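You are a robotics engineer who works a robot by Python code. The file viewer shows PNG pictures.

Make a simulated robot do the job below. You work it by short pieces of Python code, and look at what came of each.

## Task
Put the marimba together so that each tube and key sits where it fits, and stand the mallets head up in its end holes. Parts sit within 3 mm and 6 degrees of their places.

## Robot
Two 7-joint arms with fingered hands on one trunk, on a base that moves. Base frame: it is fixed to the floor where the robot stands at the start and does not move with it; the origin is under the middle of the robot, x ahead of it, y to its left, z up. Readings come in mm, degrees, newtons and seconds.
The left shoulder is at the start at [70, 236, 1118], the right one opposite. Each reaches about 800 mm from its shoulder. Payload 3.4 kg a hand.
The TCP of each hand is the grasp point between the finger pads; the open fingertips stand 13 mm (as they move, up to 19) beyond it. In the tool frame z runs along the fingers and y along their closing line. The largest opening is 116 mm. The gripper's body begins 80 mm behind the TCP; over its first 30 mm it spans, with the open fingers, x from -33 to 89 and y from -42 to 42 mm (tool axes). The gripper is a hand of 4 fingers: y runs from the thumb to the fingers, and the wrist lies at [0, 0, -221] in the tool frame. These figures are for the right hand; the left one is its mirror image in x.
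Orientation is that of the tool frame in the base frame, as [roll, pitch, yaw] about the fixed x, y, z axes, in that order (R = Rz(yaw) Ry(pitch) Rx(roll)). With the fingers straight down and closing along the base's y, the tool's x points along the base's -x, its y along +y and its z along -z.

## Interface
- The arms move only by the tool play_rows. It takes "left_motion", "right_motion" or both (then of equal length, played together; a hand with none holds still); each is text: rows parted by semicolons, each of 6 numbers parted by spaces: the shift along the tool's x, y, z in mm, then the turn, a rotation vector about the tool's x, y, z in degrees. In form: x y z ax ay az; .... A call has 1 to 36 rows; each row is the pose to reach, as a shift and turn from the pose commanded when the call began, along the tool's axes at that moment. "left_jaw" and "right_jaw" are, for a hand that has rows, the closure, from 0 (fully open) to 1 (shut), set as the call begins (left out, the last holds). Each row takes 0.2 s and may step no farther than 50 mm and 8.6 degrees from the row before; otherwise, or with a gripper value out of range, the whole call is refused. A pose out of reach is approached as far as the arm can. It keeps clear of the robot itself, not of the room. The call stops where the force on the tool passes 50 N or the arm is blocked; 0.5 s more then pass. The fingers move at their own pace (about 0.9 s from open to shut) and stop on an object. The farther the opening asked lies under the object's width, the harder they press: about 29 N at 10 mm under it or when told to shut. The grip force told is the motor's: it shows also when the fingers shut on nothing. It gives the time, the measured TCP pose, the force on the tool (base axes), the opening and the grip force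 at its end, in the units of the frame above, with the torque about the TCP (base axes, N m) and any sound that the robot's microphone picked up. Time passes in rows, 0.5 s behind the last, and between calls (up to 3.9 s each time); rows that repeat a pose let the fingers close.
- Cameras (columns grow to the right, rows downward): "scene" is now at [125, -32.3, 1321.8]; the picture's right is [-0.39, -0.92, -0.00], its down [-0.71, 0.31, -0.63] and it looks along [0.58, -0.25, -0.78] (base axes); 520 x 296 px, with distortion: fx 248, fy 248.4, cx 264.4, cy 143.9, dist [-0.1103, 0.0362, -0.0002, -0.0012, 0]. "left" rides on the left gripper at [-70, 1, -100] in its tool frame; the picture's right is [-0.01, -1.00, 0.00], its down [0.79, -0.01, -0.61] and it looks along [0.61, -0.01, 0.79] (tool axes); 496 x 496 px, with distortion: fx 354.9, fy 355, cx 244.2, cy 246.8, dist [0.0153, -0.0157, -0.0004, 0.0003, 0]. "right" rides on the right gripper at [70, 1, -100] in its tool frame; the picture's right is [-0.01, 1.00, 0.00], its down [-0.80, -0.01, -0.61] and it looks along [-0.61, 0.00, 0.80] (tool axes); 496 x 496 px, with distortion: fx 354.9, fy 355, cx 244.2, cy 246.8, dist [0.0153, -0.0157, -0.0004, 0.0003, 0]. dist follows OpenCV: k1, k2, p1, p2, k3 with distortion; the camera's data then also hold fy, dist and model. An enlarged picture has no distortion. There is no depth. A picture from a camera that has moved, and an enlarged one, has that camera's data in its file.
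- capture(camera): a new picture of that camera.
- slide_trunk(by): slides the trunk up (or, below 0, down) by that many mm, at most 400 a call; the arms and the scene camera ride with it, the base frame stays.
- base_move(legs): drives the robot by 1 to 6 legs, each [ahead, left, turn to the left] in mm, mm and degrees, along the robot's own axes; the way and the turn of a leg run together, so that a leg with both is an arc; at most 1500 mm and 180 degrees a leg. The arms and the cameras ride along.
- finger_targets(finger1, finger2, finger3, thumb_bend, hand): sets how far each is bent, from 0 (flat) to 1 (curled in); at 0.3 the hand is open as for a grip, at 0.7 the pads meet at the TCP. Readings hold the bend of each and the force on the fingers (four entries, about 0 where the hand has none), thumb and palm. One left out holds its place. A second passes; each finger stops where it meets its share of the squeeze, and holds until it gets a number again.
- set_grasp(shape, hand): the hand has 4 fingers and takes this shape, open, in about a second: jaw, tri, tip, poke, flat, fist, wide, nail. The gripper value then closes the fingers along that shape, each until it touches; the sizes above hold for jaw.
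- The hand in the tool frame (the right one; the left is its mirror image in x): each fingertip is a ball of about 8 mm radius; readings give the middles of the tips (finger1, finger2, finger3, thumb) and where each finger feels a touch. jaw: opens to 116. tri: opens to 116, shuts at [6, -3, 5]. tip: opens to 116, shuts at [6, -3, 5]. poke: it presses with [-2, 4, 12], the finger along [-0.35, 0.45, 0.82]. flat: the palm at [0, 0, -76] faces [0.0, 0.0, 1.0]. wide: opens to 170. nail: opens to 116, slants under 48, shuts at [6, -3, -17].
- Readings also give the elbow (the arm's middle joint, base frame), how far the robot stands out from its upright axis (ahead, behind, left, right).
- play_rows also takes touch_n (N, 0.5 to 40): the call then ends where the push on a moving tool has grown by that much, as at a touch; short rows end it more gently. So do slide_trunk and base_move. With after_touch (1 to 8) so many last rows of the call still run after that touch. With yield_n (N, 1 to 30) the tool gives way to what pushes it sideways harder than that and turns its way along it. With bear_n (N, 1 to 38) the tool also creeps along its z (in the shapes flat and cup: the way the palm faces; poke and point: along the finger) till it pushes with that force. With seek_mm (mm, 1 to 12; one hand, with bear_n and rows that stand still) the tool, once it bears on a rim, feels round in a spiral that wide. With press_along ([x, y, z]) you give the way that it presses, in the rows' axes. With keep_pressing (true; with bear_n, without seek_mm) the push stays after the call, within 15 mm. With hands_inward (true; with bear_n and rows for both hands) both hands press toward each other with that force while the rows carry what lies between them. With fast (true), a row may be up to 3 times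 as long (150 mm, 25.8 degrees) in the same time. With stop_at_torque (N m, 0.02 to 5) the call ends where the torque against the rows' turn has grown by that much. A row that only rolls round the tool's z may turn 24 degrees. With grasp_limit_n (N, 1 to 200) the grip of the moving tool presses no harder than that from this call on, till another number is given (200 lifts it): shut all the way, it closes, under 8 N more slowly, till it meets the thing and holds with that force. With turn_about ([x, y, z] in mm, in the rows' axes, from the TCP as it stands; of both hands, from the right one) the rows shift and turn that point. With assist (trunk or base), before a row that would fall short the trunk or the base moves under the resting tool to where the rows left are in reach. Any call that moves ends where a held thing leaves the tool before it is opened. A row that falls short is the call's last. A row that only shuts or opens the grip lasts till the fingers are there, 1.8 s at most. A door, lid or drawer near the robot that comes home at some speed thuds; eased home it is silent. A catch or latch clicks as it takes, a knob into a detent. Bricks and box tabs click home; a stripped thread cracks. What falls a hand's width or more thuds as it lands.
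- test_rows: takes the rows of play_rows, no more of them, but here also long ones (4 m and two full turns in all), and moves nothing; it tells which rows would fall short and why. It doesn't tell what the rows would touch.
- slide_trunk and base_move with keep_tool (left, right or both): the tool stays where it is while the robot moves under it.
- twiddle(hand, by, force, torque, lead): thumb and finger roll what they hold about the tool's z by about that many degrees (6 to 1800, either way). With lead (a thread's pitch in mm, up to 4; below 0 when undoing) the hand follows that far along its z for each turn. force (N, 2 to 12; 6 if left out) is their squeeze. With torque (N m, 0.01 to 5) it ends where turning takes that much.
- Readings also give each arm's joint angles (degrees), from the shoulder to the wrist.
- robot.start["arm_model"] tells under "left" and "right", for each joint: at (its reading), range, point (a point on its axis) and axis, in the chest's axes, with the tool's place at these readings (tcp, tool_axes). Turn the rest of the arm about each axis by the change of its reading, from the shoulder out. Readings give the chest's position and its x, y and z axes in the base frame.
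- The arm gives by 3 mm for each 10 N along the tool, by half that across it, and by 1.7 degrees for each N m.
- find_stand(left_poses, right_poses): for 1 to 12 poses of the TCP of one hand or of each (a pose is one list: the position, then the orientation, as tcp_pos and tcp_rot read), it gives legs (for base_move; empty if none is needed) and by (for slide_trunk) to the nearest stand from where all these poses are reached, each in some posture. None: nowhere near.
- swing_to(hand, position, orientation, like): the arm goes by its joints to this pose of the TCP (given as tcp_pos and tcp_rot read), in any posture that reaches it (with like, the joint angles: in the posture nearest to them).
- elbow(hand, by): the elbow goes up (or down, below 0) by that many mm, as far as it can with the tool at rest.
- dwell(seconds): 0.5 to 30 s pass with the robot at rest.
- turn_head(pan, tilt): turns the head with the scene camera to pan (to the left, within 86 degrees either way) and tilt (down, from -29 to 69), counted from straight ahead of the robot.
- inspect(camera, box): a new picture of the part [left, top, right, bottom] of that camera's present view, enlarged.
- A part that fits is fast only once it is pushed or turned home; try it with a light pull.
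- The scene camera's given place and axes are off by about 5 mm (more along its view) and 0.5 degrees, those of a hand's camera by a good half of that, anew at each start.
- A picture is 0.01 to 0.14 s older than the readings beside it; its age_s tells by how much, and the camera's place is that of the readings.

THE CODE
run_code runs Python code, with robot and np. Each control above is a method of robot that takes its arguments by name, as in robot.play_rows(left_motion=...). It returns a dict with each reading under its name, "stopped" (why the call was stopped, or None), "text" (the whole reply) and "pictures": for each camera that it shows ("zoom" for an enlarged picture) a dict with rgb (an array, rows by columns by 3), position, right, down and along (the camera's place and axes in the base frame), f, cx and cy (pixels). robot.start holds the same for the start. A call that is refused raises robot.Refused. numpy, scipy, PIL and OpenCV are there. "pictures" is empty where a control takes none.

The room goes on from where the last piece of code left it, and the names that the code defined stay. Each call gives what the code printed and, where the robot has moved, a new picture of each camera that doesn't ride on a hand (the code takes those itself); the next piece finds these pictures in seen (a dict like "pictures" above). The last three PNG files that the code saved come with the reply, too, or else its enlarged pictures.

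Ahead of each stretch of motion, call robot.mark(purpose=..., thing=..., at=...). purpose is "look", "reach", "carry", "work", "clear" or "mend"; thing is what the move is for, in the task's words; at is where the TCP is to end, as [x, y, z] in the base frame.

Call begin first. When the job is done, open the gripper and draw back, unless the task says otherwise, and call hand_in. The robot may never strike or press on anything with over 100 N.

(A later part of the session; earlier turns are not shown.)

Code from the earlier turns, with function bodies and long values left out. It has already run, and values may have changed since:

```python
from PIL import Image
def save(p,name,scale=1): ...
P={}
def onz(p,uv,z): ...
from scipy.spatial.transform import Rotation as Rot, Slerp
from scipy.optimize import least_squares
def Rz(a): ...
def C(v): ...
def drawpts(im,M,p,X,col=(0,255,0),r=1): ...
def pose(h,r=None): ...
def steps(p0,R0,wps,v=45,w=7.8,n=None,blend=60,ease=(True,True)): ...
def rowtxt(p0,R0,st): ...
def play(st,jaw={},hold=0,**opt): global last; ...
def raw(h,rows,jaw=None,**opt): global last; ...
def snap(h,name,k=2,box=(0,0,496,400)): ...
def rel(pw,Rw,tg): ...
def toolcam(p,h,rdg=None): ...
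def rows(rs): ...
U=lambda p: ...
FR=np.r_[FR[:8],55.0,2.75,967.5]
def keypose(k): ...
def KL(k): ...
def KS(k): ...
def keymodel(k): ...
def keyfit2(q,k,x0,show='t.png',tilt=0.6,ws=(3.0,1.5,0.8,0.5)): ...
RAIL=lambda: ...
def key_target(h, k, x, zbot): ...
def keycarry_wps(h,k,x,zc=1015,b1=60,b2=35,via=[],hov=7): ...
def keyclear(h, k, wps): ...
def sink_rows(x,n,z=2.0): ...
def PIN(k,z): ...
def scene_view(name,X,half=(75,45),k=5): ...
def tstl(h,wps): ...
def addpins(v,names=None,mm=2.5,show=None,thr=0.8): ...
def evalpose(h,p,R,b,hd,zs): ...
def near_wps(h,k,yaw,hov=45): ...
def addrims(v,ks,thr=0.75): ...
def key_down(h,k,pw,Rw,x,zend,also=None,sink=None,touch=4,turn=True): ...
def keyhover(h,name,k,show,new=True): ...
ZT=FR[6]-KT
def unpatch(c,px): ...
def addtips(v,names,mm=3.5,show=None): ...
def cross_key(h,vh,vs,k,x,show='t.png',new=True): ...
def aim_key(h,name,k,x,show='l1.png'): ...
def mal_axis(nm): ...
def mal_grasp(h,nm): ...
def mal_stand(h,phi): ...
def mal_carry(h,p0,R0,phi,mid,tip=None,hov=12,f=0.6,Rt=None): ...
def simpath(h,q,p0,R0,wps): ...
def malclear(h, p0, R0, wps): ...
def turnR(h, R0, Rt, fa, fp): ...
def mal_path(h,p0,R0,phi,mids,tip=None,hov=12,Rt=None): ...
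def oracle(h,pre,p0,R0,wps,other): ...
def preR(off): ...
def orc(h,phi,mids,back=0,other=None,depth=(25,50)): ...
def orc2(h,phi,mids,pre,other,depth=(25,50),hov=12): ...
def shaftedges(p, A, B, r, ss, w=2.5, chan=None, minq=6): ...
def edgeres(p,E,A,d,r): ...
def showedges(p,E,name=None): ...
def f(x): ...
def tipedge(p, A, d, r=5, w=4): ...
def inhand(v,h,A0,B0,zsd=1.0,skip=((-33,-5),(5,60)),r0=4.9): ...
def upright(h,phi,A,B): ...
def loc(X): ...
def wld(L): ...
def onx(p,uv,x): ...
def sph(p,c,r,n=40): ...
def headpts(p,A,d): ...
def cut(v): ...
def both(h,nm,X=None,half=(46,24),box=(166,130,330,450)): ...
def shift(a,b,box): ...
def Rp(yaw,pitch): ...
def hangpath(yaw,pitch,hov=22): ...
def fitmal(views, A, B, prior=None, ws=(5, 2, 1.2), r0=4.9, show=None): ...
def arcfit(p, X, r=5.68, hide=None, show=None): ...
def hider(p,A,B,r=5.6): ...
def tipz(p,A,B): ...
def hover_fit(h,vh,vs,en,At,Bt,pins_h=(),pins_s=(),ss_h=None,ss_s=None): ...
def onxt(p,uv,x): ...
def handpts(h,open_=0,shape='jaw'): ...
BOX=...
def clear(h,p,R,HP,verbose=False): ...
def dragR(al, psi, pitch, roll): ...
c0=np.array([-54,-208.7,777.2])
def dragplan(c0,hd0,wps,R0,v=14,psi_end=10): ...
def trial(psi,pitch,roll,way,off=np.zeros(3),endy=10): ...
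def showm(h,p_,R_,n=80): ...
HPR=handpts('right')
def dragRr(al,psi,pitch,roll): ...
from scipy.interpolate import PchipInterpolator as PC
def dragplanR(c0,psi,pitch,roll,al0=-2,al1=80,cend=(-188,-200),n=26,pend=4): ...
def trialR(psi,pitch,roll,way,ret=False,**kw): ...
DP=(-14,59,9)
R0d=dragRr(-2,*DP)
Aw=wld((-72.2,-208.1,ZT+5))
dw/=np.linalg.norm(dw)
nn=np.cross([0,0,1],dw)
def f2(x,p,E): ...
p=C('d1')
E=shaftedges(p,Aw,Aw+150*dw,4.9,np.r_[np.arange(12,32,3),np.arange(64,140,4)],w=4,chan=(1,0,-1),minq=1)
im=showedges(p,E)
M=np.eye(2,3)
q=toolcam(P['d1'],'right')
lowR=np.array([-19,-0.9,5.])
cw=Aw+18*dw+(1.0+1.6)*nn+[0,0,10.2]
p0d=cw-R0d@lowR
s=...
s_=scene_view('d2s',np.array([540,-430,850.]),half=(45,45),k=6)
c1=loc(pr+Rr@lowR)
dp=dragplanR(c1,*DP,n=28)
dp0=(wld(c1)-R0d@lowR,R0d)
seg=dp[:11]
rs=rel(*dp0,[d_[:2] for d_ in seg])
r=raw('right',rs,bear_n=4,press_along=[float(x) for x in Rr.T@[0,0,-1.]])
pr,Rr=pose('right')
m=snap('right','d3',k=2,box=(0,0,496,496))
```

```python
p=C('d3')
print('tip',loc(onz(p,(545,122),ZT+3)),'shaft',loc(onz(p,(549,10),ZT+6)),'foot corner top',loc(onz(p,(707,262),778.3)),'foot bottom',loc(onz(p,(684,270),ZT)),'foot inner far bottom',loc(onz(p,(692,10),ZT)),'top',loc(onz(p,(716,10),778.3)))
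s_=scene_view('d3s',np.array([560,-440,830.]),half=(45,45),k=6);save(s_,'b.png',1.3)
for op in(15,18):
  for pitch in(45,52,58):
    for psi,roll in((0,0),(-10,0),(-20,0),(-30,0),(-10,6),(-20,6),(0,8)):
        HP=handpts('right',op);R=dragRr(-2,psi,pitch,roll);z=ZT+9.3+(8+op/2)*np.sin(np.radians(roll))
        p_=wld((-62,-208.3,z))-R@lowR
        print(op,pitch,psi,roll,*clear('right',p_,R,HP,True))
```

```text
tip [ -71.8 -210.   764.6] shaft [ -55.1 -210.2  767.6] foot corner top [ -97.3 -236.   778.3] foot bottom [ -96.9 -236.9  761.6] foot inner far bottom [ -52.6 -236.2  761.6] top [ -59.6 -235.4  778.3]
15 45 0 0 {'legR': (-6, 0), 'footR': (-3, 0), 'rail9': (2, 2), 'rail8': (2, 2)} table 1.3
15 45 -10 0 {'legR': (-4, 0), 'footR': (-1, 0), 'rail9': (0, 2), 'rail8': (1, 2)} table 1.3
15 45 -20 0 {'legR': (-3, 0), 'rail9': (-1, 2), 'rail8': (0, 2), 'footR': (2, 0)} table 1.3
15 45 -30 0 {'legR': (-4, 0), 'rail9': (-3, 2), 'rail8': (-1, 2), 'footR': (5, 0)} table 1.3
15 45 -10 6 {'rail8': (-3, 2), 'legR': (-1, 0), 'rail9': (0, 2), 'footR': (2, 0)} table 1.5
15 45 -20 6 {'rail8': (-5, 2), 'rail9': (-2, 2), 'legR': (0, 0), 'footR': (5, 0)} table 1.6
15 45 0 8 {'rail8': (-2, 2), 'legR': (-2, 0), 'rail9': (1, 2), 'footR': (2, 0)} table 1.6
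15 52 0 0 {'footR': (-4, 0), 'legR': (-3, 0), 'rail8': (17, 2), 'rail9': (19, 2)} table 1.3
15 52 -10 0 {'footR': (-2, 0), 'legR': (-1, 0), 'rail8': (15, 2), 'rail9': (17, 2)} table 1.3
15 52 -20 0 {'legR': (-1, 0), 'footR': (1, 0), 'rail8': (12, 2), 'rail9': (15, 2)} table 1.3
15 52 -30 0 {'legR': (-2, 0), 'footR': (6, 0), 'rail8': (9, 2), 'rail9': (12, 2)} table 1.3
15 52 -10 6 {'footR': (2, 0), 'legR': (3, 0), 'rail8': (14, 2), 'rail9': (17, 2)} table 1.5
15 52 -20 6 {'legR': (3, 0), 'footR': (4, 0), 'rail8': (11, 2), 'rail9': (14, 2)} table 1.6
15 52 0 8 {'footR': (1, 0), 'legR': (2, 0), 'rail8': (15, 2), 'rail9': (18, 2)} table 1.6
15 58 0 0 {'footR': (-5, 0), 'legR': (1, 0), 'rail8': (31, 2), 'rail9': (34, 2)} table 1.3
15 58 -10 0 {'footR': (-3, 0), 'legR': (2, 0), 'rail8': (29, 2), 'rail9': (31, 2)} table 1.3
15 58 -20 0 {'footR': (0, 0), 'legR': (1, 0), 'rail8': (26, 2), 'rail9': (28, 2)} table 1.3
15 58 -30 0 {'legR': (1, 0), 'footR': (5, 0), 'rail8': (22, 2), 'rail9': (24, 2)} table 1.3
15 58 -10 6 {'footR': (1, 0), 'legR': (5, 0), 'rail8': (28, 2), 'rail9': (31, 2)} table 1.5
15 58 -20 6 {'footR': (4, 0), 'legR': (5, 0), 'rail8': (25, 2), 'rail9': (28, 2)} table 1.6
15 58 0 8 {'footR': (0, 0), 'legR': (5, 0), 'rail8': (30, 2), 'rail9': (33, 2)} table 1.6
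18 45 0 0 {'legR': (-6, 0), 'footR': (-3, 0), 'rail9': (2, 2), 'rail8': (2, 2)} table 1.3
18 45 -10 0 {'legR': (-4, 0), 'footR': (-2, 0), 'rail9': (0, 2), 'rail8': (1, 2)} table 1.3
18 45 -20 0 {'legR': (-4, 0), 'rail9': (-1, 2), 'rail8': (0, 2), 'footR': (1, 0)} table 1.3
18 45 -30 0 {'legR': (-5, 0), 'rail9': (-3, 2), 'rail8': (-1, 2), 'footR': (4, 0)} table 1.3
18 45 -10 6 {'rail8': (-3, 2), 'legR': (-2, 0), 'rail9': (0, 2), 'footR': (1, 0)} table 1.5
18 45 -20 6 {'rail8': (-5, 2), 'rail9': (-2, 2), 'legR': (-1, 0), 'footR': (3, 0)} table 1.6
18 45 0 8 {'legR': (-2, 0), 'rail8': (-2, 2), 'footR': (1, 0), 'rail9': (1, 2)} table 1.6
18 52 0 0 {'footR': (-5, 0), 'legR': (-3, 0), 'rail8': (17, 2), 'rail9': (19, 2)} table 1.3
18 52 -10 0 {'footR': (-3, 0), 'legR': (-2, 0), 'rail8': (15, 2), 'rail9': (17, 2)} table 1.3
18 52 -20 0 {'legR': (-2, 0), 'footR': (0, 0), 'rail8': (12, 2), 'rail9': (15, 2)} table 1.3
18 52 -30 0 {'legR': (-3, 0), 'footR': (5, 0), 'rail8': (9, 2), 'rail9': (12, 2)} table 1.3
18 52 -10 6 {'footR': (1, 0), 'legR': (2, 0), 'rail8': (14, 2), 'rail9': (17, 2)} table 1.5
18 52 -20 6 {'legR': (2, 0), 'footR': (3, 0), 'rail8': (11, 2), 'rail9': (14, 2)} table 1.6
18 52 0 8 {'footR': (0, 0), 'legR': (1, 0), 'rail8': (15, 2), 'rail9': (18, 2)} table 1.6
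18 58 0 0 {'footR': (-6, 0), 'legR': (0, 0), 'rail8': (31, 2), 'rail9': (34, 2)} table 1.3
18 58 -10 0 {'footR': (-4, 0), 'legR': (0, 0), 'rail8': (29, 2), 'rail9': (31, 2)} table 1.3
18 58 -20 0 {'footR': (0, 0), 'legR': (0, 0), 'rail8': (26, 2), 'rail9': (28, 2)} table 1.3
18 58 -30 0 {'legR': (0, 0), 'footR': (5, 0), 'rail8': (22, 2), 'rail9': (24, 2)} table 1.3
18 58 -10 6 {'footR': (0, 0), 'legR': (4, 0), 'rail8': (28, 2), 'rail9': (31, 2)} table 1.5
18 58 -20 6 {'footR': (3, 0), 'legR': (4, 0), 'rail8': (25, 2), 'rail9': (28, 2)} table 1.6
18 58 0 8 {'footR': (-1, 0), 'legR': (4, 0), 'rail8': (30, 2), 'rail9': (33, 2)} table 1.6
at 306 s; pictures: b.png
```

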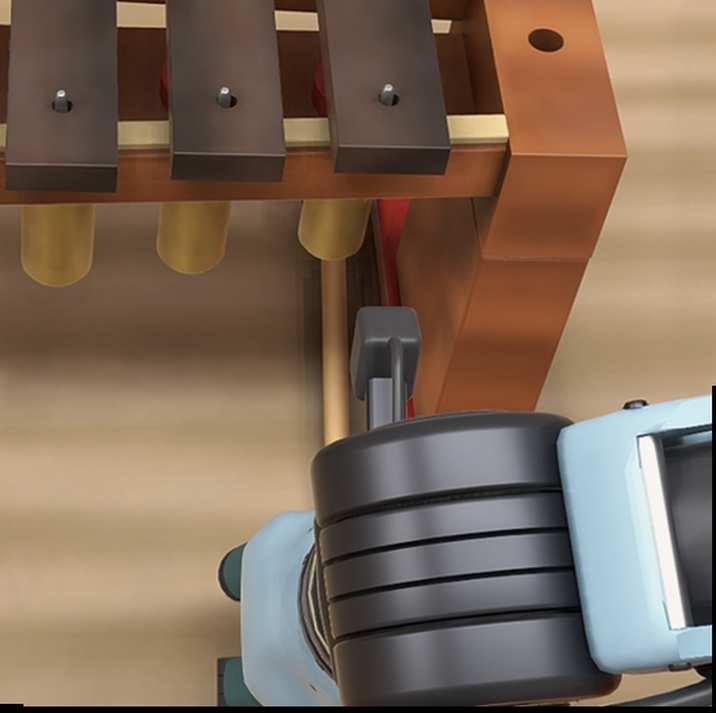

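```python
BOX['footR']=((-97.5,-282,761),(98,-237.3,778.3));BOX['legR']=((-49,-278,778),(50,-241,901))
BL_=np.array([b[0] for b in BOX.values()],float);BH_=np.array([b[1] for b in BOX.values()],float)
lowR=np.array([-19,-0.5,5.]);res_=[]
HP=handpts('right',15)
for pitch in(56,60,64,68):
    for psi in(-15,-20,-25,-30):
        for roll in(0,3,6):
            R=dragRr(-1,psi,pitch,roll);z=ZT+8.6+15.5*abs((R@[0,1,0])[2])
            p_=wld((-63.5,-209.5,z))-R@lowR;c_=clear('right',p_,R,HP);res_.append((round(c_[0],1),c_[1],round(c_[2],1),pitch,psi,roll))
res_.sort(reverse=True)
for x in res_[:14]: print(x)
pr,Rr=pose('right')
def plan2(psi,pitch,roll,pend,c=(-63.5,-209.5,771.0)):
    R=dragRr(-1,psi,pitch,roll);c=np.array(c);p_=wld(c)-R@lowR
    sl_=Slerp([0,1],Rot.from_matrix([Rr,R]))
    inR=[(pr+[0,0,22]+Rz(FR[3])@[8,6,0],sl_(0.25).as_matrix(),12),(p_+[0,0,22]+Rz(FR[3])@[-32,12,0],sl_(0.85).as_matrix(),20),(p_+[0,0,16],R)]
    s=steps(pr,Rr,inR,v=25);dp=dragplanR(c,psi,pitch,roll,al0=-1,n=22,pend=pend,cend=(-190,-200))
    return s,dp,p_,R
for psi,pitch,roll in((-25,64,3),(-25,60,3),(-20,64,6)):
  for pend in(42,35,28):
    s,dp,p_,R=plan2(psi,pitch,roll,pend)
    t=robot.test_rows(right_motion=rowtxt(pr,Rr,(s+[(p_,R)]+[d_[:2] for d_ in dp])[:36]))['text'].split('\n')[0]
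    print(psi,pitch,roll,pend,len(s),round(min(clear('right',a,b,HP)[0] for a,b in s)),round(min(clear('right',d_[0],d_[1],handpts('right',7))[0] for d_ in dp)),t[:140])
```

```text
(np.float64(6.2), 'footR', np.float64(0.8), 64, -30, 6)
(np.float64(5.9), 'legR', np.float64(0.8), 60, -30, 6)
(np.float64(5.9), 'footR', np.float64(0.8), 68, -30, 6)
(np.float64(5.2), 'footR', np.float64(0.7), 64, -30, 3)
(np.float64(5.1), 'footR', np.float64(0.7), 68, -30, 3)
(np.float64(4.5), 'footR', np.float64(0.6), 68, -30, 0)
(np.float64(4.4), 'legR', np.float64(0.8), 56, -25, 6)
(np.float64(4.3), 'footR', np.float64(0.6), 64, -30, 0)
(np.float64(4.2), 'legR', np.float64(0.7), 60, -30, 3)
(np.float64(4.2), 'footR', np.float64(0.8), 60, -25, 6)
(np.float64(3.9), 'legR', np.float64(0.8), 56, -30, 6)
(np.float64(3.7), 'footR', np.float64(0.8), 64, -25, 6)
(np.float64(3.2), 'footR', np.float64(0.8), 68, -25, 6)
(np.float64(2.8), 'legR', np.float64(0.6), 60, -30, 0)
-25 64 3 42 9 6 5 right hand would fall short: row 20, 21, 22, 23, 24, 25, 26, 27, 28, 29, 30, 31, 32 (row 20: joint 3, 5 at its end (1 is at the shoulder); s
-25 64 3 35 9 6 5 every row is in reach
-25 64 3 28 9 6 5 every row is in reach
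-25 60 3 42 8 4 5 right hand would fall short: row 19, 20, 21, 22, 23, 24, 25, 26, 27, 28, 29, 30, 31 (row 19: joint 3, 5 at its end (1 is at the shoulder); s
-25 60 3 35 8 4 5 every row is in reach
-25 60 3 28 8 4 5 every row is in reach
-20 64 6 42 8 8 4 right hand would fall short: row 19, 20, 21, 22, 23, 24, 25, 26, 27, 28, 29, 30, 31 (row 19: joint 3, 5 at its end (1 is at the shoulder); s
-20 64 6 35 8 8 4 every row is in reach
-20 64 6 28 8 8 4 every row is in reach
at 306 s; pictures: scene
```

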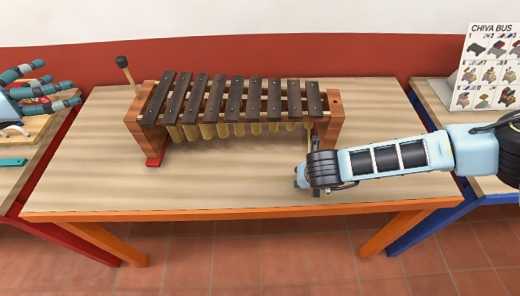

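```python
HP=handpts('right',17)
Rs=dragRr(-1,-22,61,4);cs_=np.array([-60.5,-209.3,774.3]);ps=wld(cs_)-Rs@lowR
print(clear('right',ps,Rs,HP,True))
pr,Rr=pose('right');sl_=Slerp([0,1],Rot.from_matrix([Rr,Rs]))
inR=[(pr+[0,0,20]+Rz(FR[3])@[6,5,0],sl_(0.22).as_matrix(),12),(ps+[0,0,18]+Rz(FR[3])@[-36,10,0],sl_(0.88).as_matrix(),20),(ps+[0,0,12],Rs)]
s=steps(pr,Rr,inR,v=22);print([round(clear('right',a,b,HP)[0]) for a,b in s])
t=robot.test_rows(right_motion=rowtxt(pr,Rr,s+[(ps,Rs)]))['text'].split('\n')[0];print(t)
if t.startswith('every'):
    robot.mark(purpose='mend',thing='fallen mallet',at=[float(x) for x in ps])
    r=play({'right':s},jaw={'right':1-17/116})
    print(r['right_fingertips'],r['right_joint angles'])
    m=snap('right','d4',k=2,box=(0,0,496,496))
    p=C('d4');Aw=wld((-72,-210.5,ZT+5));dw=Rz(FR[3]-1)@np.array([1,0,0.049]);dw/=np.linalg.norm(dw);nn=np.cross([0,0,1],dw)
    E=shaftedges(p,Aw,Aw+150*dw,4.9,np.arange(4,140,4),w=4,chan=(1,0,-1),minq=1)
    s=least_squares(f2,[0,0,4.9],args=(p,E),loss='cauchy');print('hand',s.x,len(E));xh=s.x
    im=showedges(p,E);pr,Rr=pose('right');c_=loc(pr+Rr@lowR);print(c_)
    for sy in(-1,1): drawpts(im,np.eye(2,3),p,sph(p,ps+Rs@(lowR+[0,sy*16.3,0]),8,24),(0,0,255))
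    Image.fromarray(im).save('a.png')
```

```text
({'footR': (3, 0), 'legR': (4, 0), 'rail8': (30, 2), 'rail9': (33, 2)}, 'table', np.float64(3.7))
[20, 29, 33, 28, 23, 19, 14, 7, 4]
every row is in reach
right t=308.7 n=9 pos [ 545.4 -432.5  803.5] rot [172.1, -62.4, -32.9] err [-0.4  2.  -2. ] 0.3deg F [0.4, 0.3, -0.9] w 18.2 gf 0.0 stop None
  >> ["right joints allow a turn about the tool's z of: [130.0, -220.0]"]
[[19.3, 16.9, 3.3], [-19.0, 16.8, 5.3], [-18.8, -15.5, 3.6], [19.3, -16.4, 4.6]] [75.5, 12.8, -124.6, 88.6, -161.1, 90.6, 38.9]
hand [ 0.5 -4.1  5. ] 64
[ -61.4 -207.5  784.3]
at 309 s; pictures: scene, a.png
```

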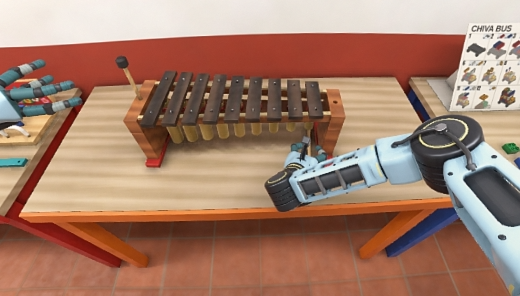

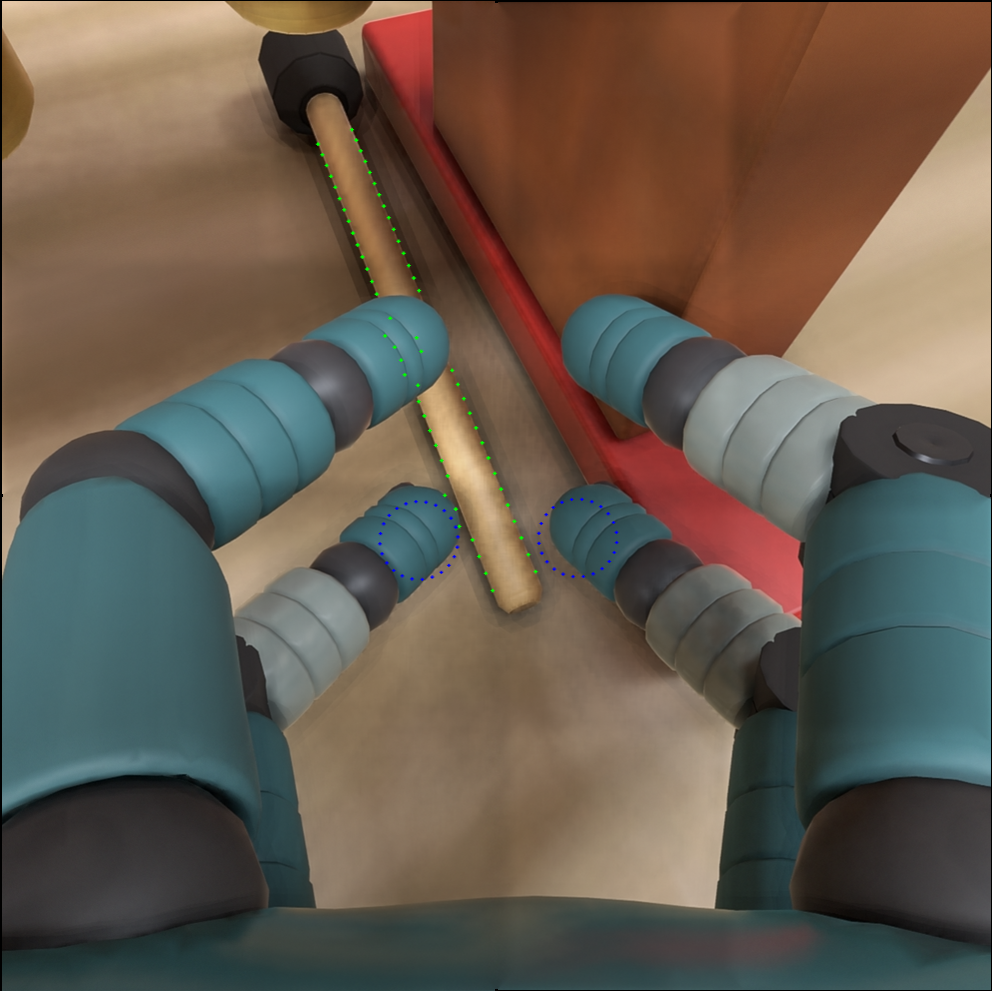

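```python
pr,Rr=pose('right');Re=dragRr(-15,0,60,0);sl_=Slerp([0,1],Rot.from_matrix([Rr,Re]))
way=[(-61,-207.6,779.5,0),(-60.5,-207.6,775.5,0),(-60,-205.5,773.6,0),(-59,-201,773,0.05),(-57.7,-196,772.6,0.2),(-56.4,-191,772.3,0.4),(-55,-186,772,0.6),(-53.7,-181,772,0.8),(-52.5,-176.5,772,0.95),(-52,-174.5,771.6,1),(-52,-175.5,770.5,1),(-52,-176,769.5,1),(-52,-176,768.5,1),(-52,-176,767.5,1)]
s=[(wld(w_[:3])-sl_(w_[3]).as_matrix()@lowR,sl_(w_[3]).as_matrix()) for w_ in way];print([round(clear('right',a,b,HP)[0]) for a,b in s])
print(robot.test_rows(right_motion=rowtxt(pr,Rr,s))['text'].split('\n')[0])
r=play({'right':s},touch_n=2.5)
pr,Rr=pose('right');print(loc(pr+Rr@lowR),r['right_fingertips'],r.get('right_touch'),r['right_finger forces'])
m=snap('right','d5',k=2,box=(0,0,496,496));save(m,'a.png')
```

```text
[6, 5, 6, 9, 12, 15, 17, 20, 23, 22, 22, 22, 22, 22]
every row is in reach
right t=311.9 n=14 pos [ 563.9 -405.2  786.4] rot [179.4, -60.0, -30.9] err [ 0.1  0.7 -0.1] 0.3deg F [-0.4, 0.3, 0.7] w 18.2 gf 0.1 stop None
  >> ["right joints allow a turn about the tool's z of: [130.0, -220.0]"]
[ -52.1 -175.4  767.4] [[19.3, 16.9, 3.3], [-19.0, 16.8, 5.3], [-18.8, -15.5, 3.6], [19.3, -16.4, 4.6]] [None, None, [-22.7, -17.7, 14.9], None] [0.0, 0.0, 0.4, 0.0, 0.1, 0.0]
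at 312 s; pictures: scene, a.png
```

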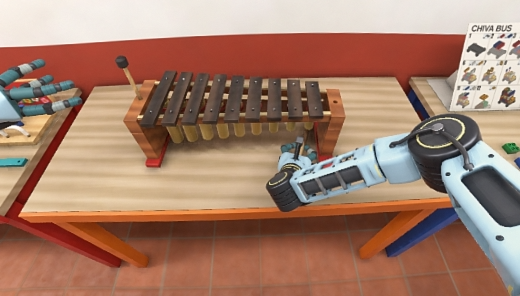

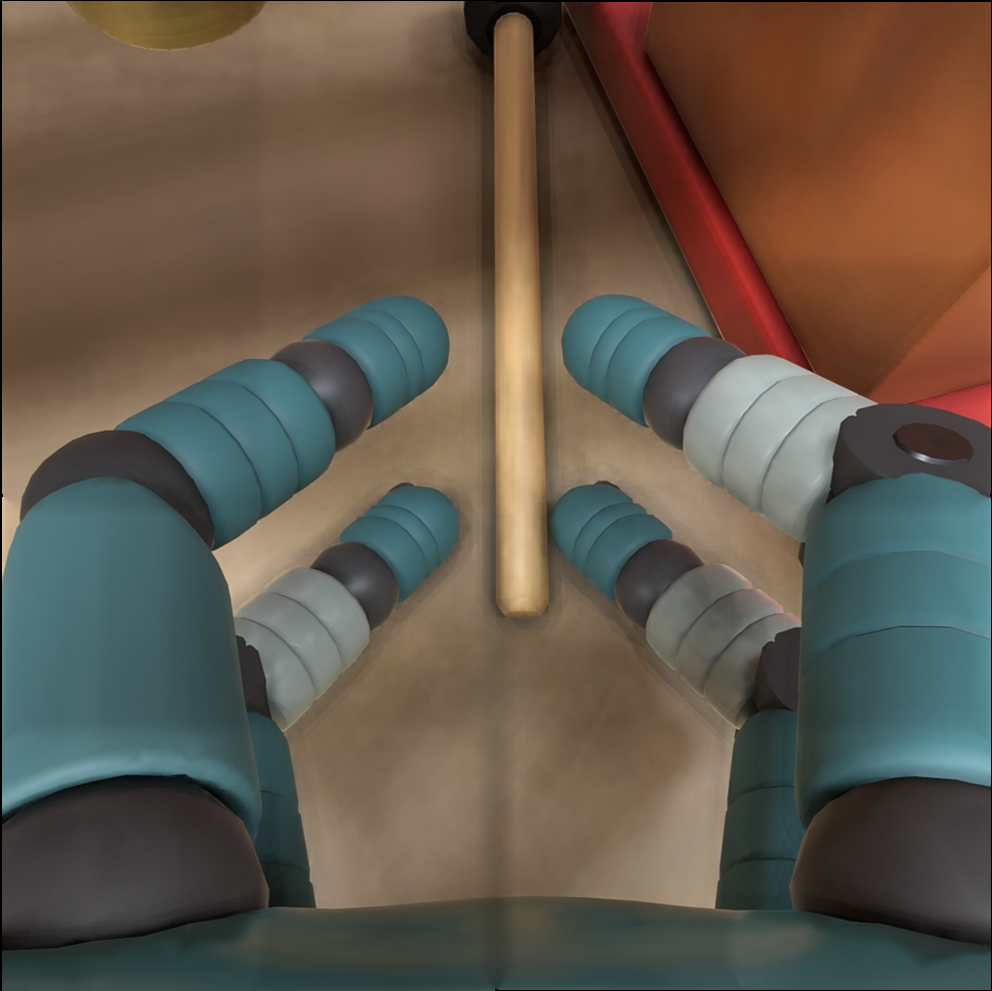

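```python
r=raw('right',[(0,0,0)]*2,jaw=1.0,grasp_limit_n=8)
print(r['right_fingertips'],r.get('right_touch'))
pr,Rr=pose('right');c2=loc(pr+Rr@lowR);print(c2)
def dragplan3(c,n=24,pend=34,al0=-15,al1=78,cend=(-190,-168)):
    out=[];u=np.ones(n);u[:3]=[0.3,0.55,0.8];u[-2:]=[0.7,0.35];u=np.cumsum(u)/u.sum();dep=lambda t:10*np.cos(np.radians(t))+3.7*np.sin(np.radians(t))
    for f_ in u:
        fp=PC([0,0.3,0.55,0.75,1],[0,0.58,0.92,1,1])(f_);ft=PC([0,0.08,0.3,0.55,1],[0,0.08,0.62,1,1])(f_);fa=PC([0,0.15,0.45,1],[0,0.02,0.2,1])(f_)
        th=60+(pend-60)*ft;cc=c+(np.r_[cend,c[2]]-c)*fp+[0,8*np.sin(np.pi*fp),dep(th)-dep(60)+0.4];al=al0+(al1-al0)*fa;R=dragRr(al,0,th,0);a=np.radians(al)
        out.append((wld(cc)-R@lowR,R,cc,cc[:2]+146*np.array([np.cos(a),np.sin(a)])))
    return out
dp0=(wld(c2)-Re@lowR,Re)
for pend in(38,34,30):
    dp=dragplan3(c2,pend=pend);print(pend,round(min(clear('right',d_[0],d_[1],handpts('right',7))[0] for d_ in dp)),max(np.degrees(Rot.from_matrix(a[1].T@b[1]).magnitude()) for a,b in zip(dp[:-1],dp[1:])).round(1),robot.test_rows(right_motion=rows(rel(*dp0,[d_[:2] for d_ in dp])))['text'].split('\n')[0][:160])
print(np.array([np.r_[d_[2],d_[3]] for d_ in dp[::2]]))
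m=snap('right','d6',k=2,box=(0,0,496,496));save(m,'a.png',0.8)
```

```text
right t=313.5 pos [563.7, -404.8, 786.7] rot [179.5, -60.0, -31.0] F [-0.3, 0.4, 1.6] w 1.6 gf 7.7 ff [0.0, 8.2, 8.7, 0.1, 0.0, 0.0] stop None
[[18.7, 5.0, 4.1], [-18.7, 9.7, 4.8], [-18.6, -9.9, 5.2], [19.4, -6.5, 4.0]] [None, [-19.4, 4.4, 4.7], [-20.3, -5.0, 6.6], None]
[ -52.4 -175.1  767.7]
38 26 8.1 right hand would fall short: row 16, 17 (row 16: joint 5 at its end (1 is at the shoulder); short by 3.0 mm and 5.0 degrees; another posture of the arm reaches 
34 26 8.1 every row is in reach
30 26 8.1 every row is in reach
[[ -56.7 -174.1  768.2   84.4 -211.8]
 [ -75.2 -169.9  768.4   66.3 -206.3]
 [-100.5 -165.5  769.    41.9 -197.7]
 [-123.3 -163.4  769.7   20.9 -186.6]
 [-144.  -163.4  770.1    1.7 -172.4]
 [-163.8 -164.8  770.3  -18.  -156.7]
 [-177.8 -166.4  770.4  -34.5 -138.3]
 [-185.2 -167.4  770.4  -48.9 -115.1]
 [-189.7 -168.   770.4  -66.8  -89.2]
 [-190.  -168.   770.4  -88.7  -62.8]
 [-190.  -168.   770.4 -119.4  -40.2]
 [-190.  -168.   770.4 -152.2  -27. ]]
at 314 s; pictures: scene, a.png
```

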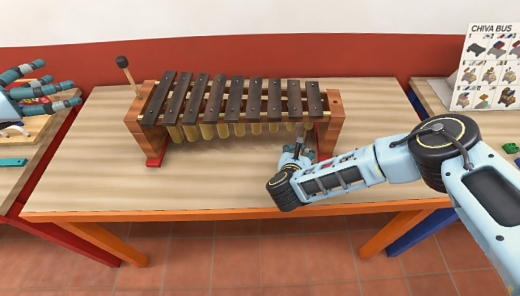

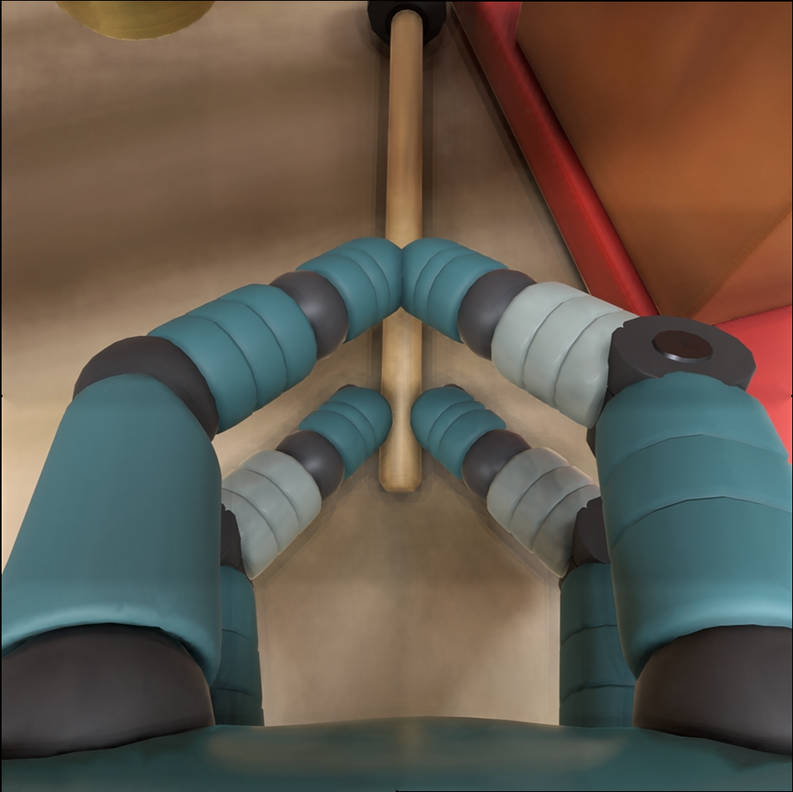

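```python
dp=dragplan3(c2,pend=32);rs=rel(*dp0,[d_[:2] for d_ in dp])
t=robot.test_rows(right_motion=rows(rs))['text'].split('\n')[0];print(t)
if t.startswith('every'):
    robot.mark(purpose='mend',thing='fallen mallet',at=[float(x) for x in dp[-1][0]])
    r=raw('right',rs)
    pr,Rr=pose('right');print(loc(pr+Rr@lowR),r['right_fingertips'],r.get('right_touch'),r['right_joint angles'])
    m=snap('right','d7',k=2,box=(0,0,496,496));save(m,'a.png',0.8)
    s_=scene_view('d7s',np.array([490,-300,790.]),half=(65,45),k=6);save(s_,'b.png',1.3)
```

```text
every row is in reach
right t=318.9 pos [435.8, -345.1, 785.8] rot [-180.0, -31.6, 61.6] F [-0.1, -0.4, -0.1] w 0.1 gf 7.9 ff [0.1, 0.1, 0.0, 0.0, 0.0, 0.1] stop None
[-190.4 -169.2  771.6] [[18.7, 5.0, 4.1], [-19.2, 3.9, 3.1], [-19.0, -3.8, 3.4], [19.4, -6.5, 4.0]] None [91.9, 41.4, -130.4, 108.9, -97.1, 21.1, -99.4]
at 319 s; pictures: scene, a.png, b.png
```

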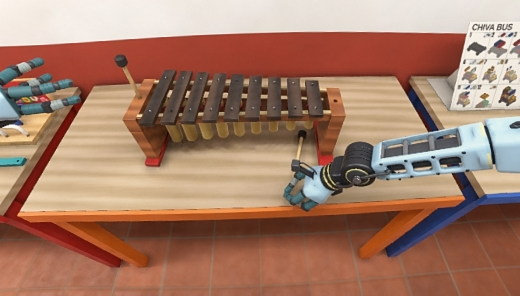

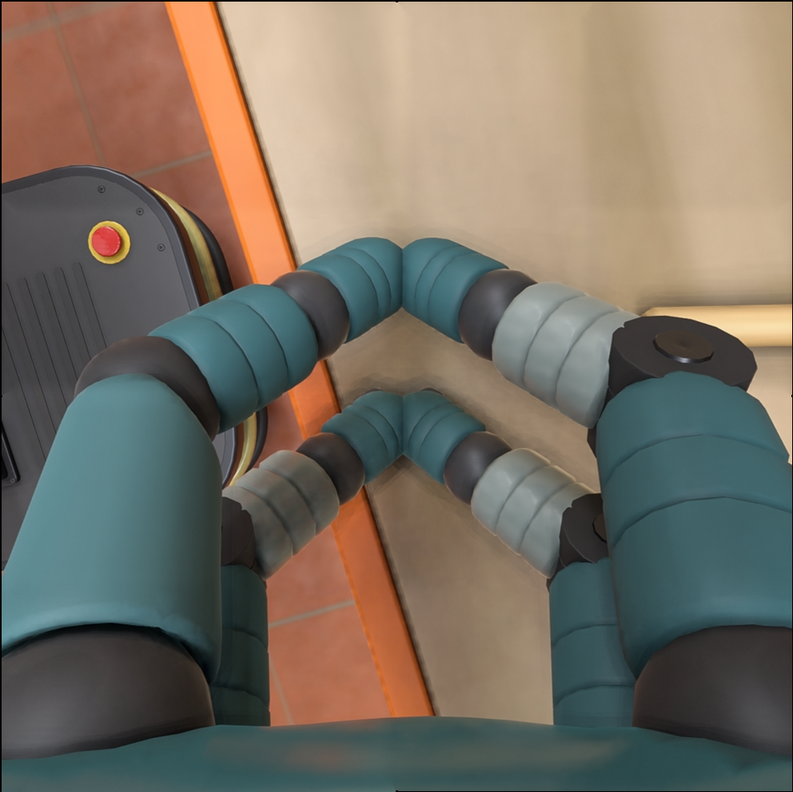

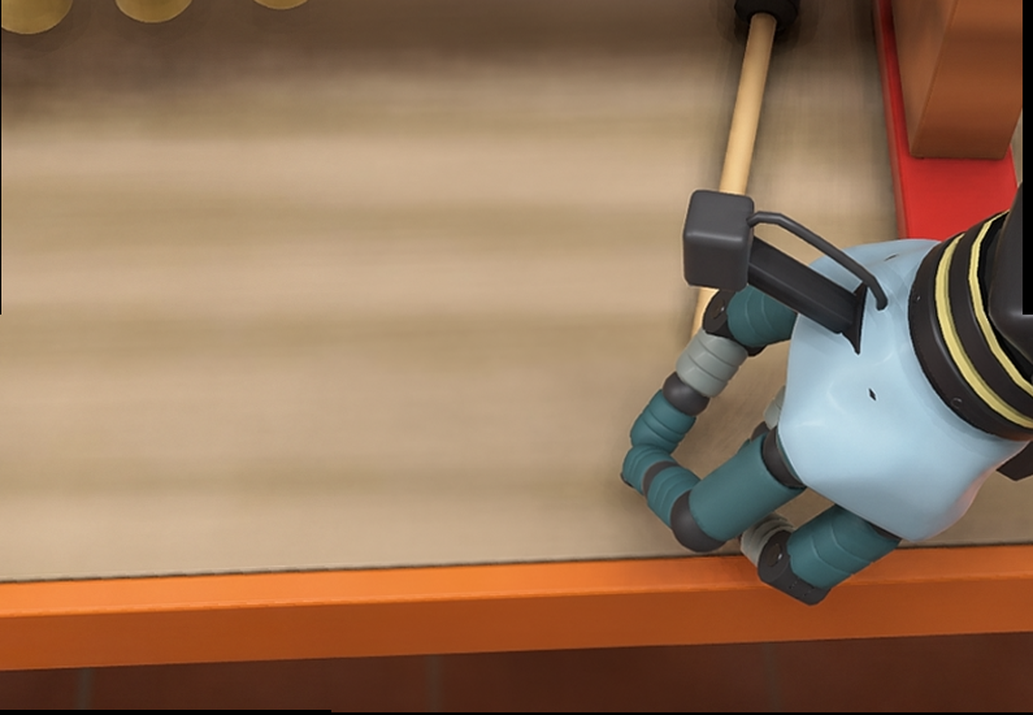

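```python
s_=scene_view('d7t',np.array([570,-400,790.]),half=(40,40),k=6);save(s_,'b.png',1.5)
p=C('d7s');k=1/1.3
a_=loc(onz(p,np.array((762,22))*k,ZT+12.3));b_=loc(onz(p,np.array((733,190))*k,ZT+8.5));print(a_,b_)
dl=(a_-b_)/np.linalg.norm(a_-b_);Aw=wld(a_-149*dl);Aw[2]=ZT+5;dw=Rz(FR[3])@dl;dw[2]=0.049;dw/=np.linalg.norm(dw);nn=np.cross([0,0,1],dw)
p=C('d7t');E=shaftedges(p,Aw,Aw+150*dw,4.9,np.arange(70,142,3),w=3,chan=(1,0,-1),minq=1)
s=least_squares(f2,[0,0,4.9],args=(p,E),loss='cauchy');print(s.x,len(E));A2=Aw+s.x[0]*nn;B2=Aw+150*dw+s.x[1]*nn;dw=(B2-A2)/np.linalg.norm(B2-A2);Aw=A2;nn=np.cross([0,0,1],dw)
im=showedges(p,E);drawpts(im,np.eye(2,3),p,headpts(p,Aw,dw),(255,0,0),0);Image.fromarray(im).resize((im.shape[1]*2,im.shape[0]*2),Image.LANCZOS).save('b.png')
al0=np.degrees(np.arctan2(dw[1],dw[0]))-FR[3];print('tip',loc(Aw),'head',loc(Aw+163*dw),al0)
print('tip by hand camera',loc(onz(C('d7'),np.array((640,325))/0.8,ZT+5)))
dep=lambda t:10*np.cos(np.radians(t))+3.7*np.sin(np.radians(t))
def dragplan4(c,al0,th0,L,n=22,pend=33,al1=76,cend=(-180,-168)):
    out=[];u=np.ones(n);u[:3]=[0.3,0.55,0.8];u[-2:]=[0.7,0.35];u=np.cumsum(u)/u.sum()
    for f_ in u:
        fp=PC([0,0.3,0.55,0.8,1],[0,0.5,0.8,0.97,1])(f_);ft=PC([0,0.1,0.3,0.5,1],[0,0.1,0.7,1,1])(f_);fa=PC([0,0.15,0.4,1],[0,0.02,0.2,1])(f_)
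        th=th0+(pend-th0)*ft;cc=c+(np.r_[cend,c[2]]-c)*fp+[0,0,dep(th)-dep(th0)];al=al0+(al1-al0)*fa;R=dragRr(al,0,th,0);a=np.radians(al);d_=np.array([np.cos(a),np.sin(a)])
        out.append((wld(cc)-R@lowR,R,cc,cc[:2]+L*d_,cc[:2]-(163-L)*d_))
    return out
for k_ in range(1,10): BOX[f'rail{k_}']=(BOX[f'rail{k_}'][0][:2]+(921,),BOX[f'rail{k_}'][1])
BL_=np.array([b[0] for b in BOX.values()],float);BH_=np.array([b[1] for b in BOX.values()],float)
pr,Rr=pose('right');HP=handpts('right',22)
for s0,th0 in((55,46),(62,48),(68,50)):
    c=loc(Aw+s0*dw);c[2]=ZT+dep(th0)-2.2;R=dragRr(al0,0,th0,0);p_=wld(c)-R@lowR;sl_=Slerp([0,1],Rot.from_matrix([Rr,R]))
    inR=[(pr+[0,0,28],sl_(0.12).as_matrix(),14),(wld((-150,-160,812)),dragRr(18,0,36,0),30),(p_+[0,0,18]+Rz(FR[3])@[-25,5,0],dragRr(al0+2,0,th0-3,0),15),(p_+[0,0,14],R)]
    s=steps(pr,Rr,inR,v=25);dp=dragplan4(c,al0,th0,163-s0)
    t=robot.test_rows(right_motion=rowtxt(pr,Rr,(s+[(p_,R)]+[d_[:2] for d_ in dp[1::2]])[:36]))['text'].split('\n')[0]
    print(s0,th0,len(s),'delta %.1f'%(dep(th0)-5-0.049*s0),min(clear('right',a,b,HP)[:2] for a,b in s),min(clear('right',d_[0],d_[1],HP)[:2] for d_ in dp),'tip x min',min(d_[4][0] for d_ in dp).round(),'head',dp[-1][3],t[:140])
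```

```text
[  18.2 -189.5  773.9] [ -61.7 -174.7  770.1]
[ 1.3 -0.5  4.9] 48
tip [-127.9 -161.1  766.6] head [  31.8 -192.7  774.6] -11.196496671316218
tip by hand camera [-127.8 -159.5  766.6]
55 46 15 delta 1.9 (np.float64(11.78466979546765), 'rail8') (np.float64(16.294316617719026), 'rail8') tip x min -217.0 head [-153.9  -63.2] every row is in reach
62 48 15 delta 1.4 (np.float64(9.810543981965907), 'rail8') (np.float64(14.769699013174463), 'rail8') tip x min -222.0 head [-155.6  -70. ] every row is in reach
68 50 15 delta 0.9 (np.float64(8.803897168450959), 'rail8') (np.float64(14.22141527693553), 'rail8') tip x min -226.0 head [-157.   -75.8] every row is in reach
at 319 s; pictures: scene, b.png
```

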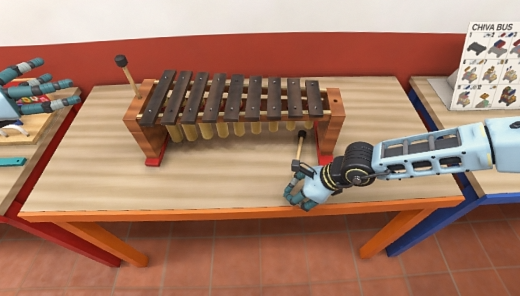

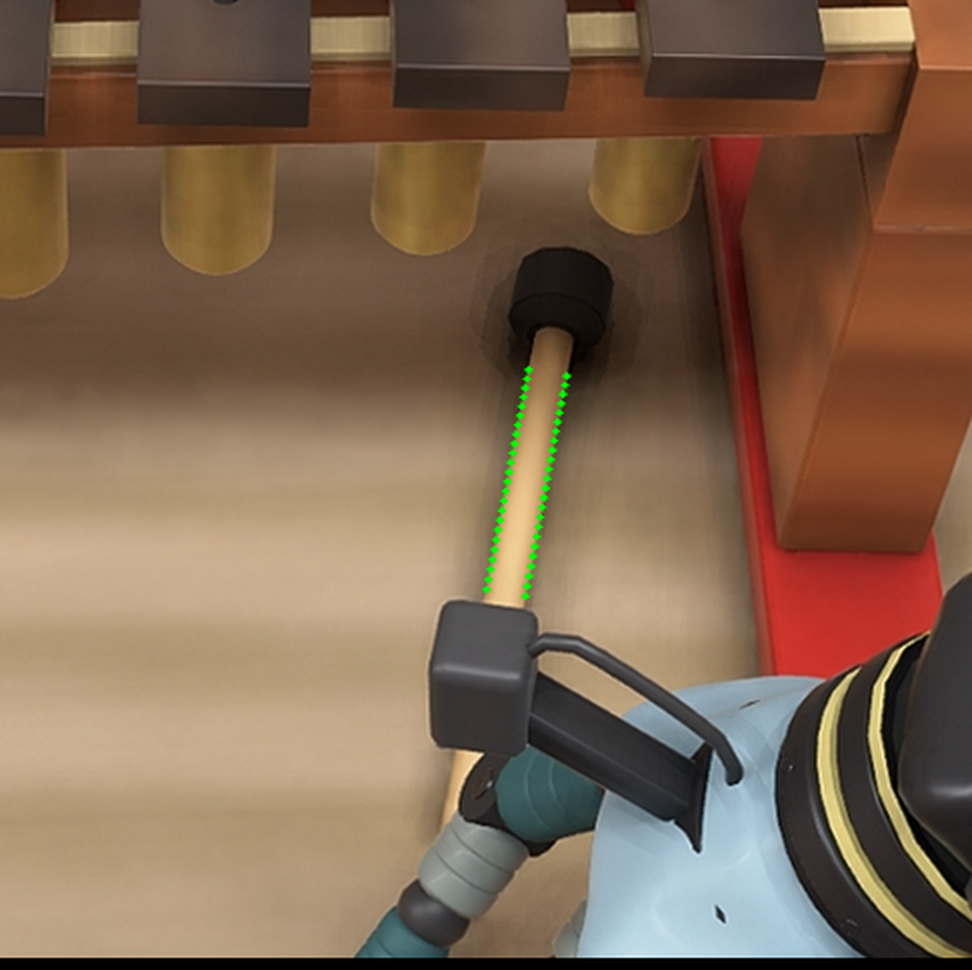

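```python
s0,th0=55,47
c4=loc(Aw+s0*dw);c4[2]=ZT+dep(th0)-2.2;R4=dragRr(al0,0,th0,0);p4=wld(c4)-R4@lowR;sl_=Slerp([0,1],Rot.from_matrix([Rr,R4]))
inR=[(pr+[0,0,26],sl_(0.12).as_matrix(),14),(wld((-148,-160,810)),dragRr(18,0,37,0),30),(p4+[0,0,15]+Rz(FR[3])@[-25,5,0],dragRr(al0+2,0,th0-2,0),15),(p4+[0,0,12],R4)]
s=steps(pr,Rr,inR,v=25);print(min(clear('right',a,b,HP)[:2] for a,b in s))
robot.mark(purpose='mend',thing='fallen mallet',at=[float(x) for x in p4])
r=play({'right':s},jaw={'right':1-22/116})
pr,Rr=pose('right');print(loc(pr+Rr@lowR),c4,r['right_fingertips'],r['right_joint angles'])
m=snap('right','d8',k=2,box=(0,0,496,496));p=C('d8')
E=shaftedges(p,Aw,Aw+150*dw,4.9,np.arange(4,140,4),w=4,chan=(1,0,-1),minq=1)
s=least_squares(f2,[0,0,4.9],args=(p,E),loss='cauchy');print('hand',s.x,len(E));xh=s.x
im=showedges(p,E);Image.fromarray(im).resize((800,800),Image.LANCZOS).save('a.png')
```

```text
(np.float64(14.228035851225243), 'rail8')
right t=322.4 n=15 pos [ 547.7 -397.6  798.6] rot [-179.5, -47.1, -28.2] err [-0.1 -0.4  0.3] 0.4deg F [-0.4, 0.5, -0.1] w 21.1 gf 0.0 stop None
  >> ["right joints allow a turn about the tool's z of: [150.0, -220.0]"]
[ -73.9 -172.   781.3] [ -74.  -171.8  769. ] [[18.2, 18.8, 4.3], [-18.8, 18.6, 5.4], [-19.2, -19.0, 5.1], [19.0, -18.3, 4.9]] [66.8, 25.1, -104.9, 96.8, -163.8, 78.0, 17.7]
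hand [1.1 1.3 4.9] 68
at 322 s; pictures: scene, a.png
```

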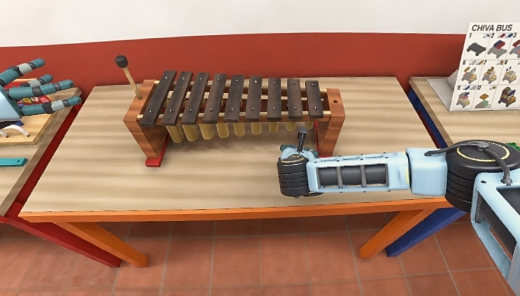

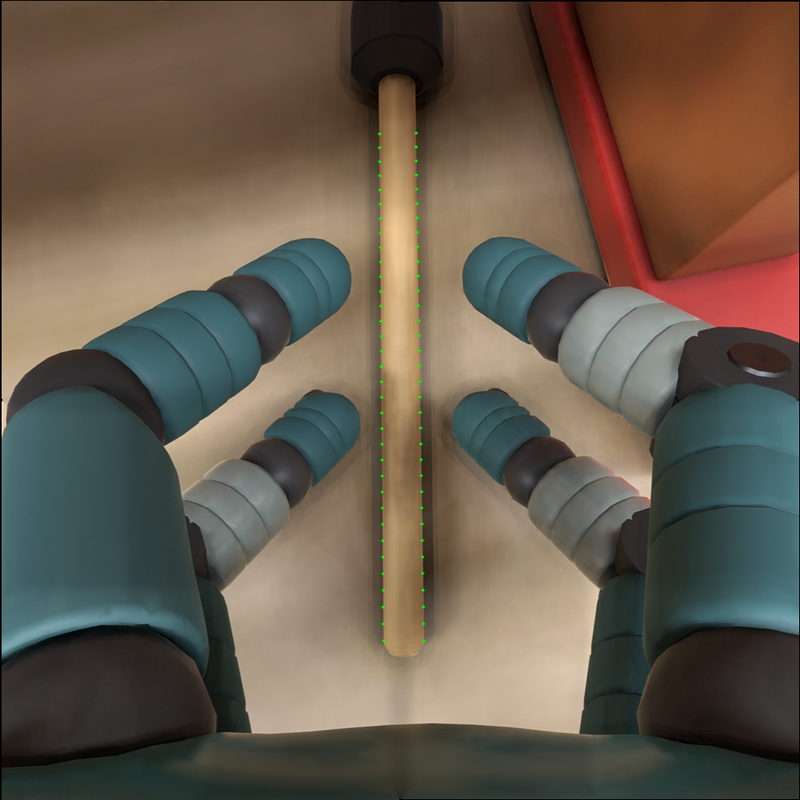

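```python
dn=Rr.T@[0,0,-1.];sd=Rr.T@nn*0.7
r=raw('right',[dn*z+sd*min(1,z/8) for z in(4,8,10.5,12,13,14,15,16)],touch_n=2)
pr,Rr=pose('right');print(loc(pr+Rr@lowR),r.get('right_touch'))
r=raw('right',[(0,0,0)]*2,jaw=1.0,grasp_limit_n=6,bear_n=3,press_along=[float(x) for x in dn])
pr,Rr=pose('right');c4=loc(pr+Rr@lowR);print(c4,r['right_fingertips'],r.get('right_touch'))
dp=dragplan4(c4,al0,th0,163-s0,n=24,cend=(-178,-168));dp0=(wld(c4)-R4@lowR,R4)
t=robot.test_rows(right_motion=rows(rel(*dp0,[d_[:2] for d_ in dp])))['text'].split('\n')[0];print(t[:200])
if t.startswith('every') and min(r['right_finger forces'][1:3])>3:
    robot.mark(purpose='mend',thing='fallen mallet',at=[float(x) for x in dp[-1][0]])
    r=raw('right',rel(*dp0,[d_[:2] for d_ in dp[:12]]),bear_n=4,press_along=[float(x) for x in Rr.T@[0,0,-1.]])
    pr,Rr=pose('right');print(loc(pr+Rr@lowR),dp[11][2],r['right_fingertips'],r.get('right_touch'),r['right_joint angles'])
m=snap('right','d9',k=2,box=(0,0,496,496));save(m,'a.png',0.8)
```

```text
right t=324.0 pos [547.1, -395.9, 786.6] rot [-179.6, -47.0, -28.1] F [0.3, -0.4, 0.0] w 21.9 gf 0.1 ff [0.1, 0.1, 0.1, 0.0, 0.0, 0.1] stop stopped in row 6 (right hand): the force on the tool changed by as much as was asked; the commanded pose now lies on the row's line, as far along as the tool got
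  >> ["stopped in row 6 (right hand): the force on the tool changed by as much as was asked; the commanded pose now lies on the row's line, as far along as the tool got"]
[ -75.  -170.6  769.3] None
right t=325.3 pos [548.8, -396.9, 786.4] rot [-179.6, -47.0, -28.1] F [-0.3, 0.3, 0.0] w 1.1 gf 6.2 ff [0.1, 5.3, 4.8, 0.1, 0.0, 0.0] stop None
[ -73.1 -171.1  769.1] [[18.3, 5.4, 4.2], [-18.9, 12.9, 5.2], [-18.5, -9.8, 5.4], [18.7, -6.4, 4.1]] [None, [-19.7, 6.7, 7.4], [-18.9, -3.4, 5.7], None]
every row is in reach
right t=328.3 pos [480.2, -369.3, 783.9] rot [-179.5, -33.2, -2.9] F [0.7, -0.4, 3.9] w 1.6 gf 6.0 ff [0.0, 7.2, 7.4, 0.1, 0.0, 0.1] stop None
[-150.6 -169.1  769.3] [-151.  -168.8  770. ] [[18.3, 5.4, 4.2], [-18.9, 10.0, 5.0], [-19.1, -9.2, 3.8], [18.7, -6.4, 4.1]] [None, [-18.5, 5.8, 6.2], [-19.9, -5.7, 5.9], None] [72.2, 37.1, -110.3, 111.9, -152.9, 61.2, -2.4]
at 328 s; pictures: scene, a.png
```

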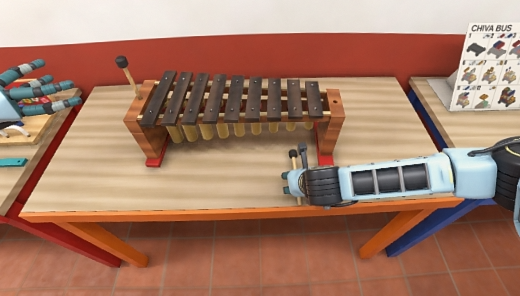

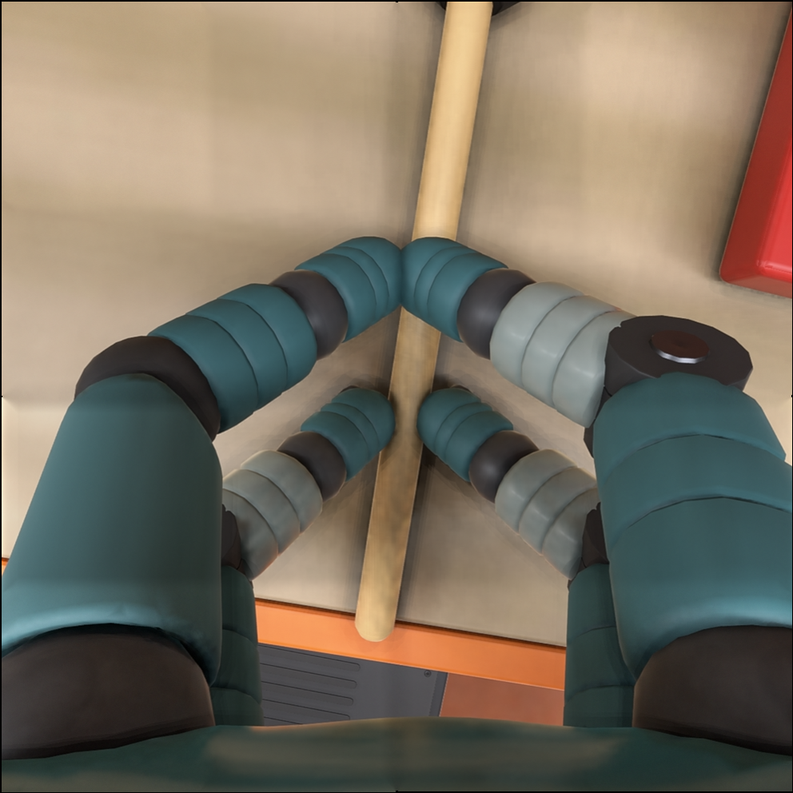

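```python
pr,Rr=pose('right');c5=loc(pr+Rr@lowR);a5=np.degrees(np.arctan2(dp[11][1][1,0],dp[11][1][0,0]))-FR[3];print(a5)
n=13;u=np.ones(n);u[:2]=[0.45,0.8];u[-2:]=[0.7,0.35];u=np.cumsum(u)/u.sum();seg=[]
for f_ in u:
    cc=c5+np.array([-30*PC([0,0.5,1],[0,0.55,1])(f_),-14*f_,0]);R=dragRr(a5+(86-a5)*f_,0,33-3*f_,0);seg.append((wld(cc)-R@lowR,R))
rs=rel(wld(c5)-dp[11][1]@lowR,dp[11][1],seg)
t=robot.test_rows(right_motion=rows(rs))['text'].split('\n')[0];print(t[:200])
if t.startswith('every'):
    r=raw('right',rs,bear_n=4,press_along=[float(x) for x in Rr.T@[0,0,-1.]])
    pr,Rr=pose('right');print(loc(pr+Rr@lowR),r['right_fingertips'],r.get('right_touch'),r['right_joint angles'])
    m=snap('right','d10',k=2,box=(0,0,496,496));save(m,'a.png',0.8)
    s_=scene_view('d10s',np.array([480,-320,790.]),half=(55,40),k=6);save(s_,'b.png',1.3)
```

```text
13.876573398720065
every row is in reach
right t=331.4 pos [440.4, -360.0, 784.5] rot [179.9, -30.5, 69.3] F [0.1, -0.6, 4.0] w 1.7 gf 6.4 ff [0.0, 8.5, 9.3, 0.0, 0.0, 0.0] stop None
[-180.  -182.8  770.5] [[18.3, 5.4, 4.2], [-19.0, 9.3, 3.8], [-18.8, -10.7, 5.7], [18.7, -6.4, 4.1]] [None, [-17.3, 6.3, 6.1], [-20.4, -6.8, 5.6], None] [94.7, 39.2, -134.0, 104.0, -73.7, 21.6, -127.1]
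at 332 s; pictures: scene, a.png, b.png
```

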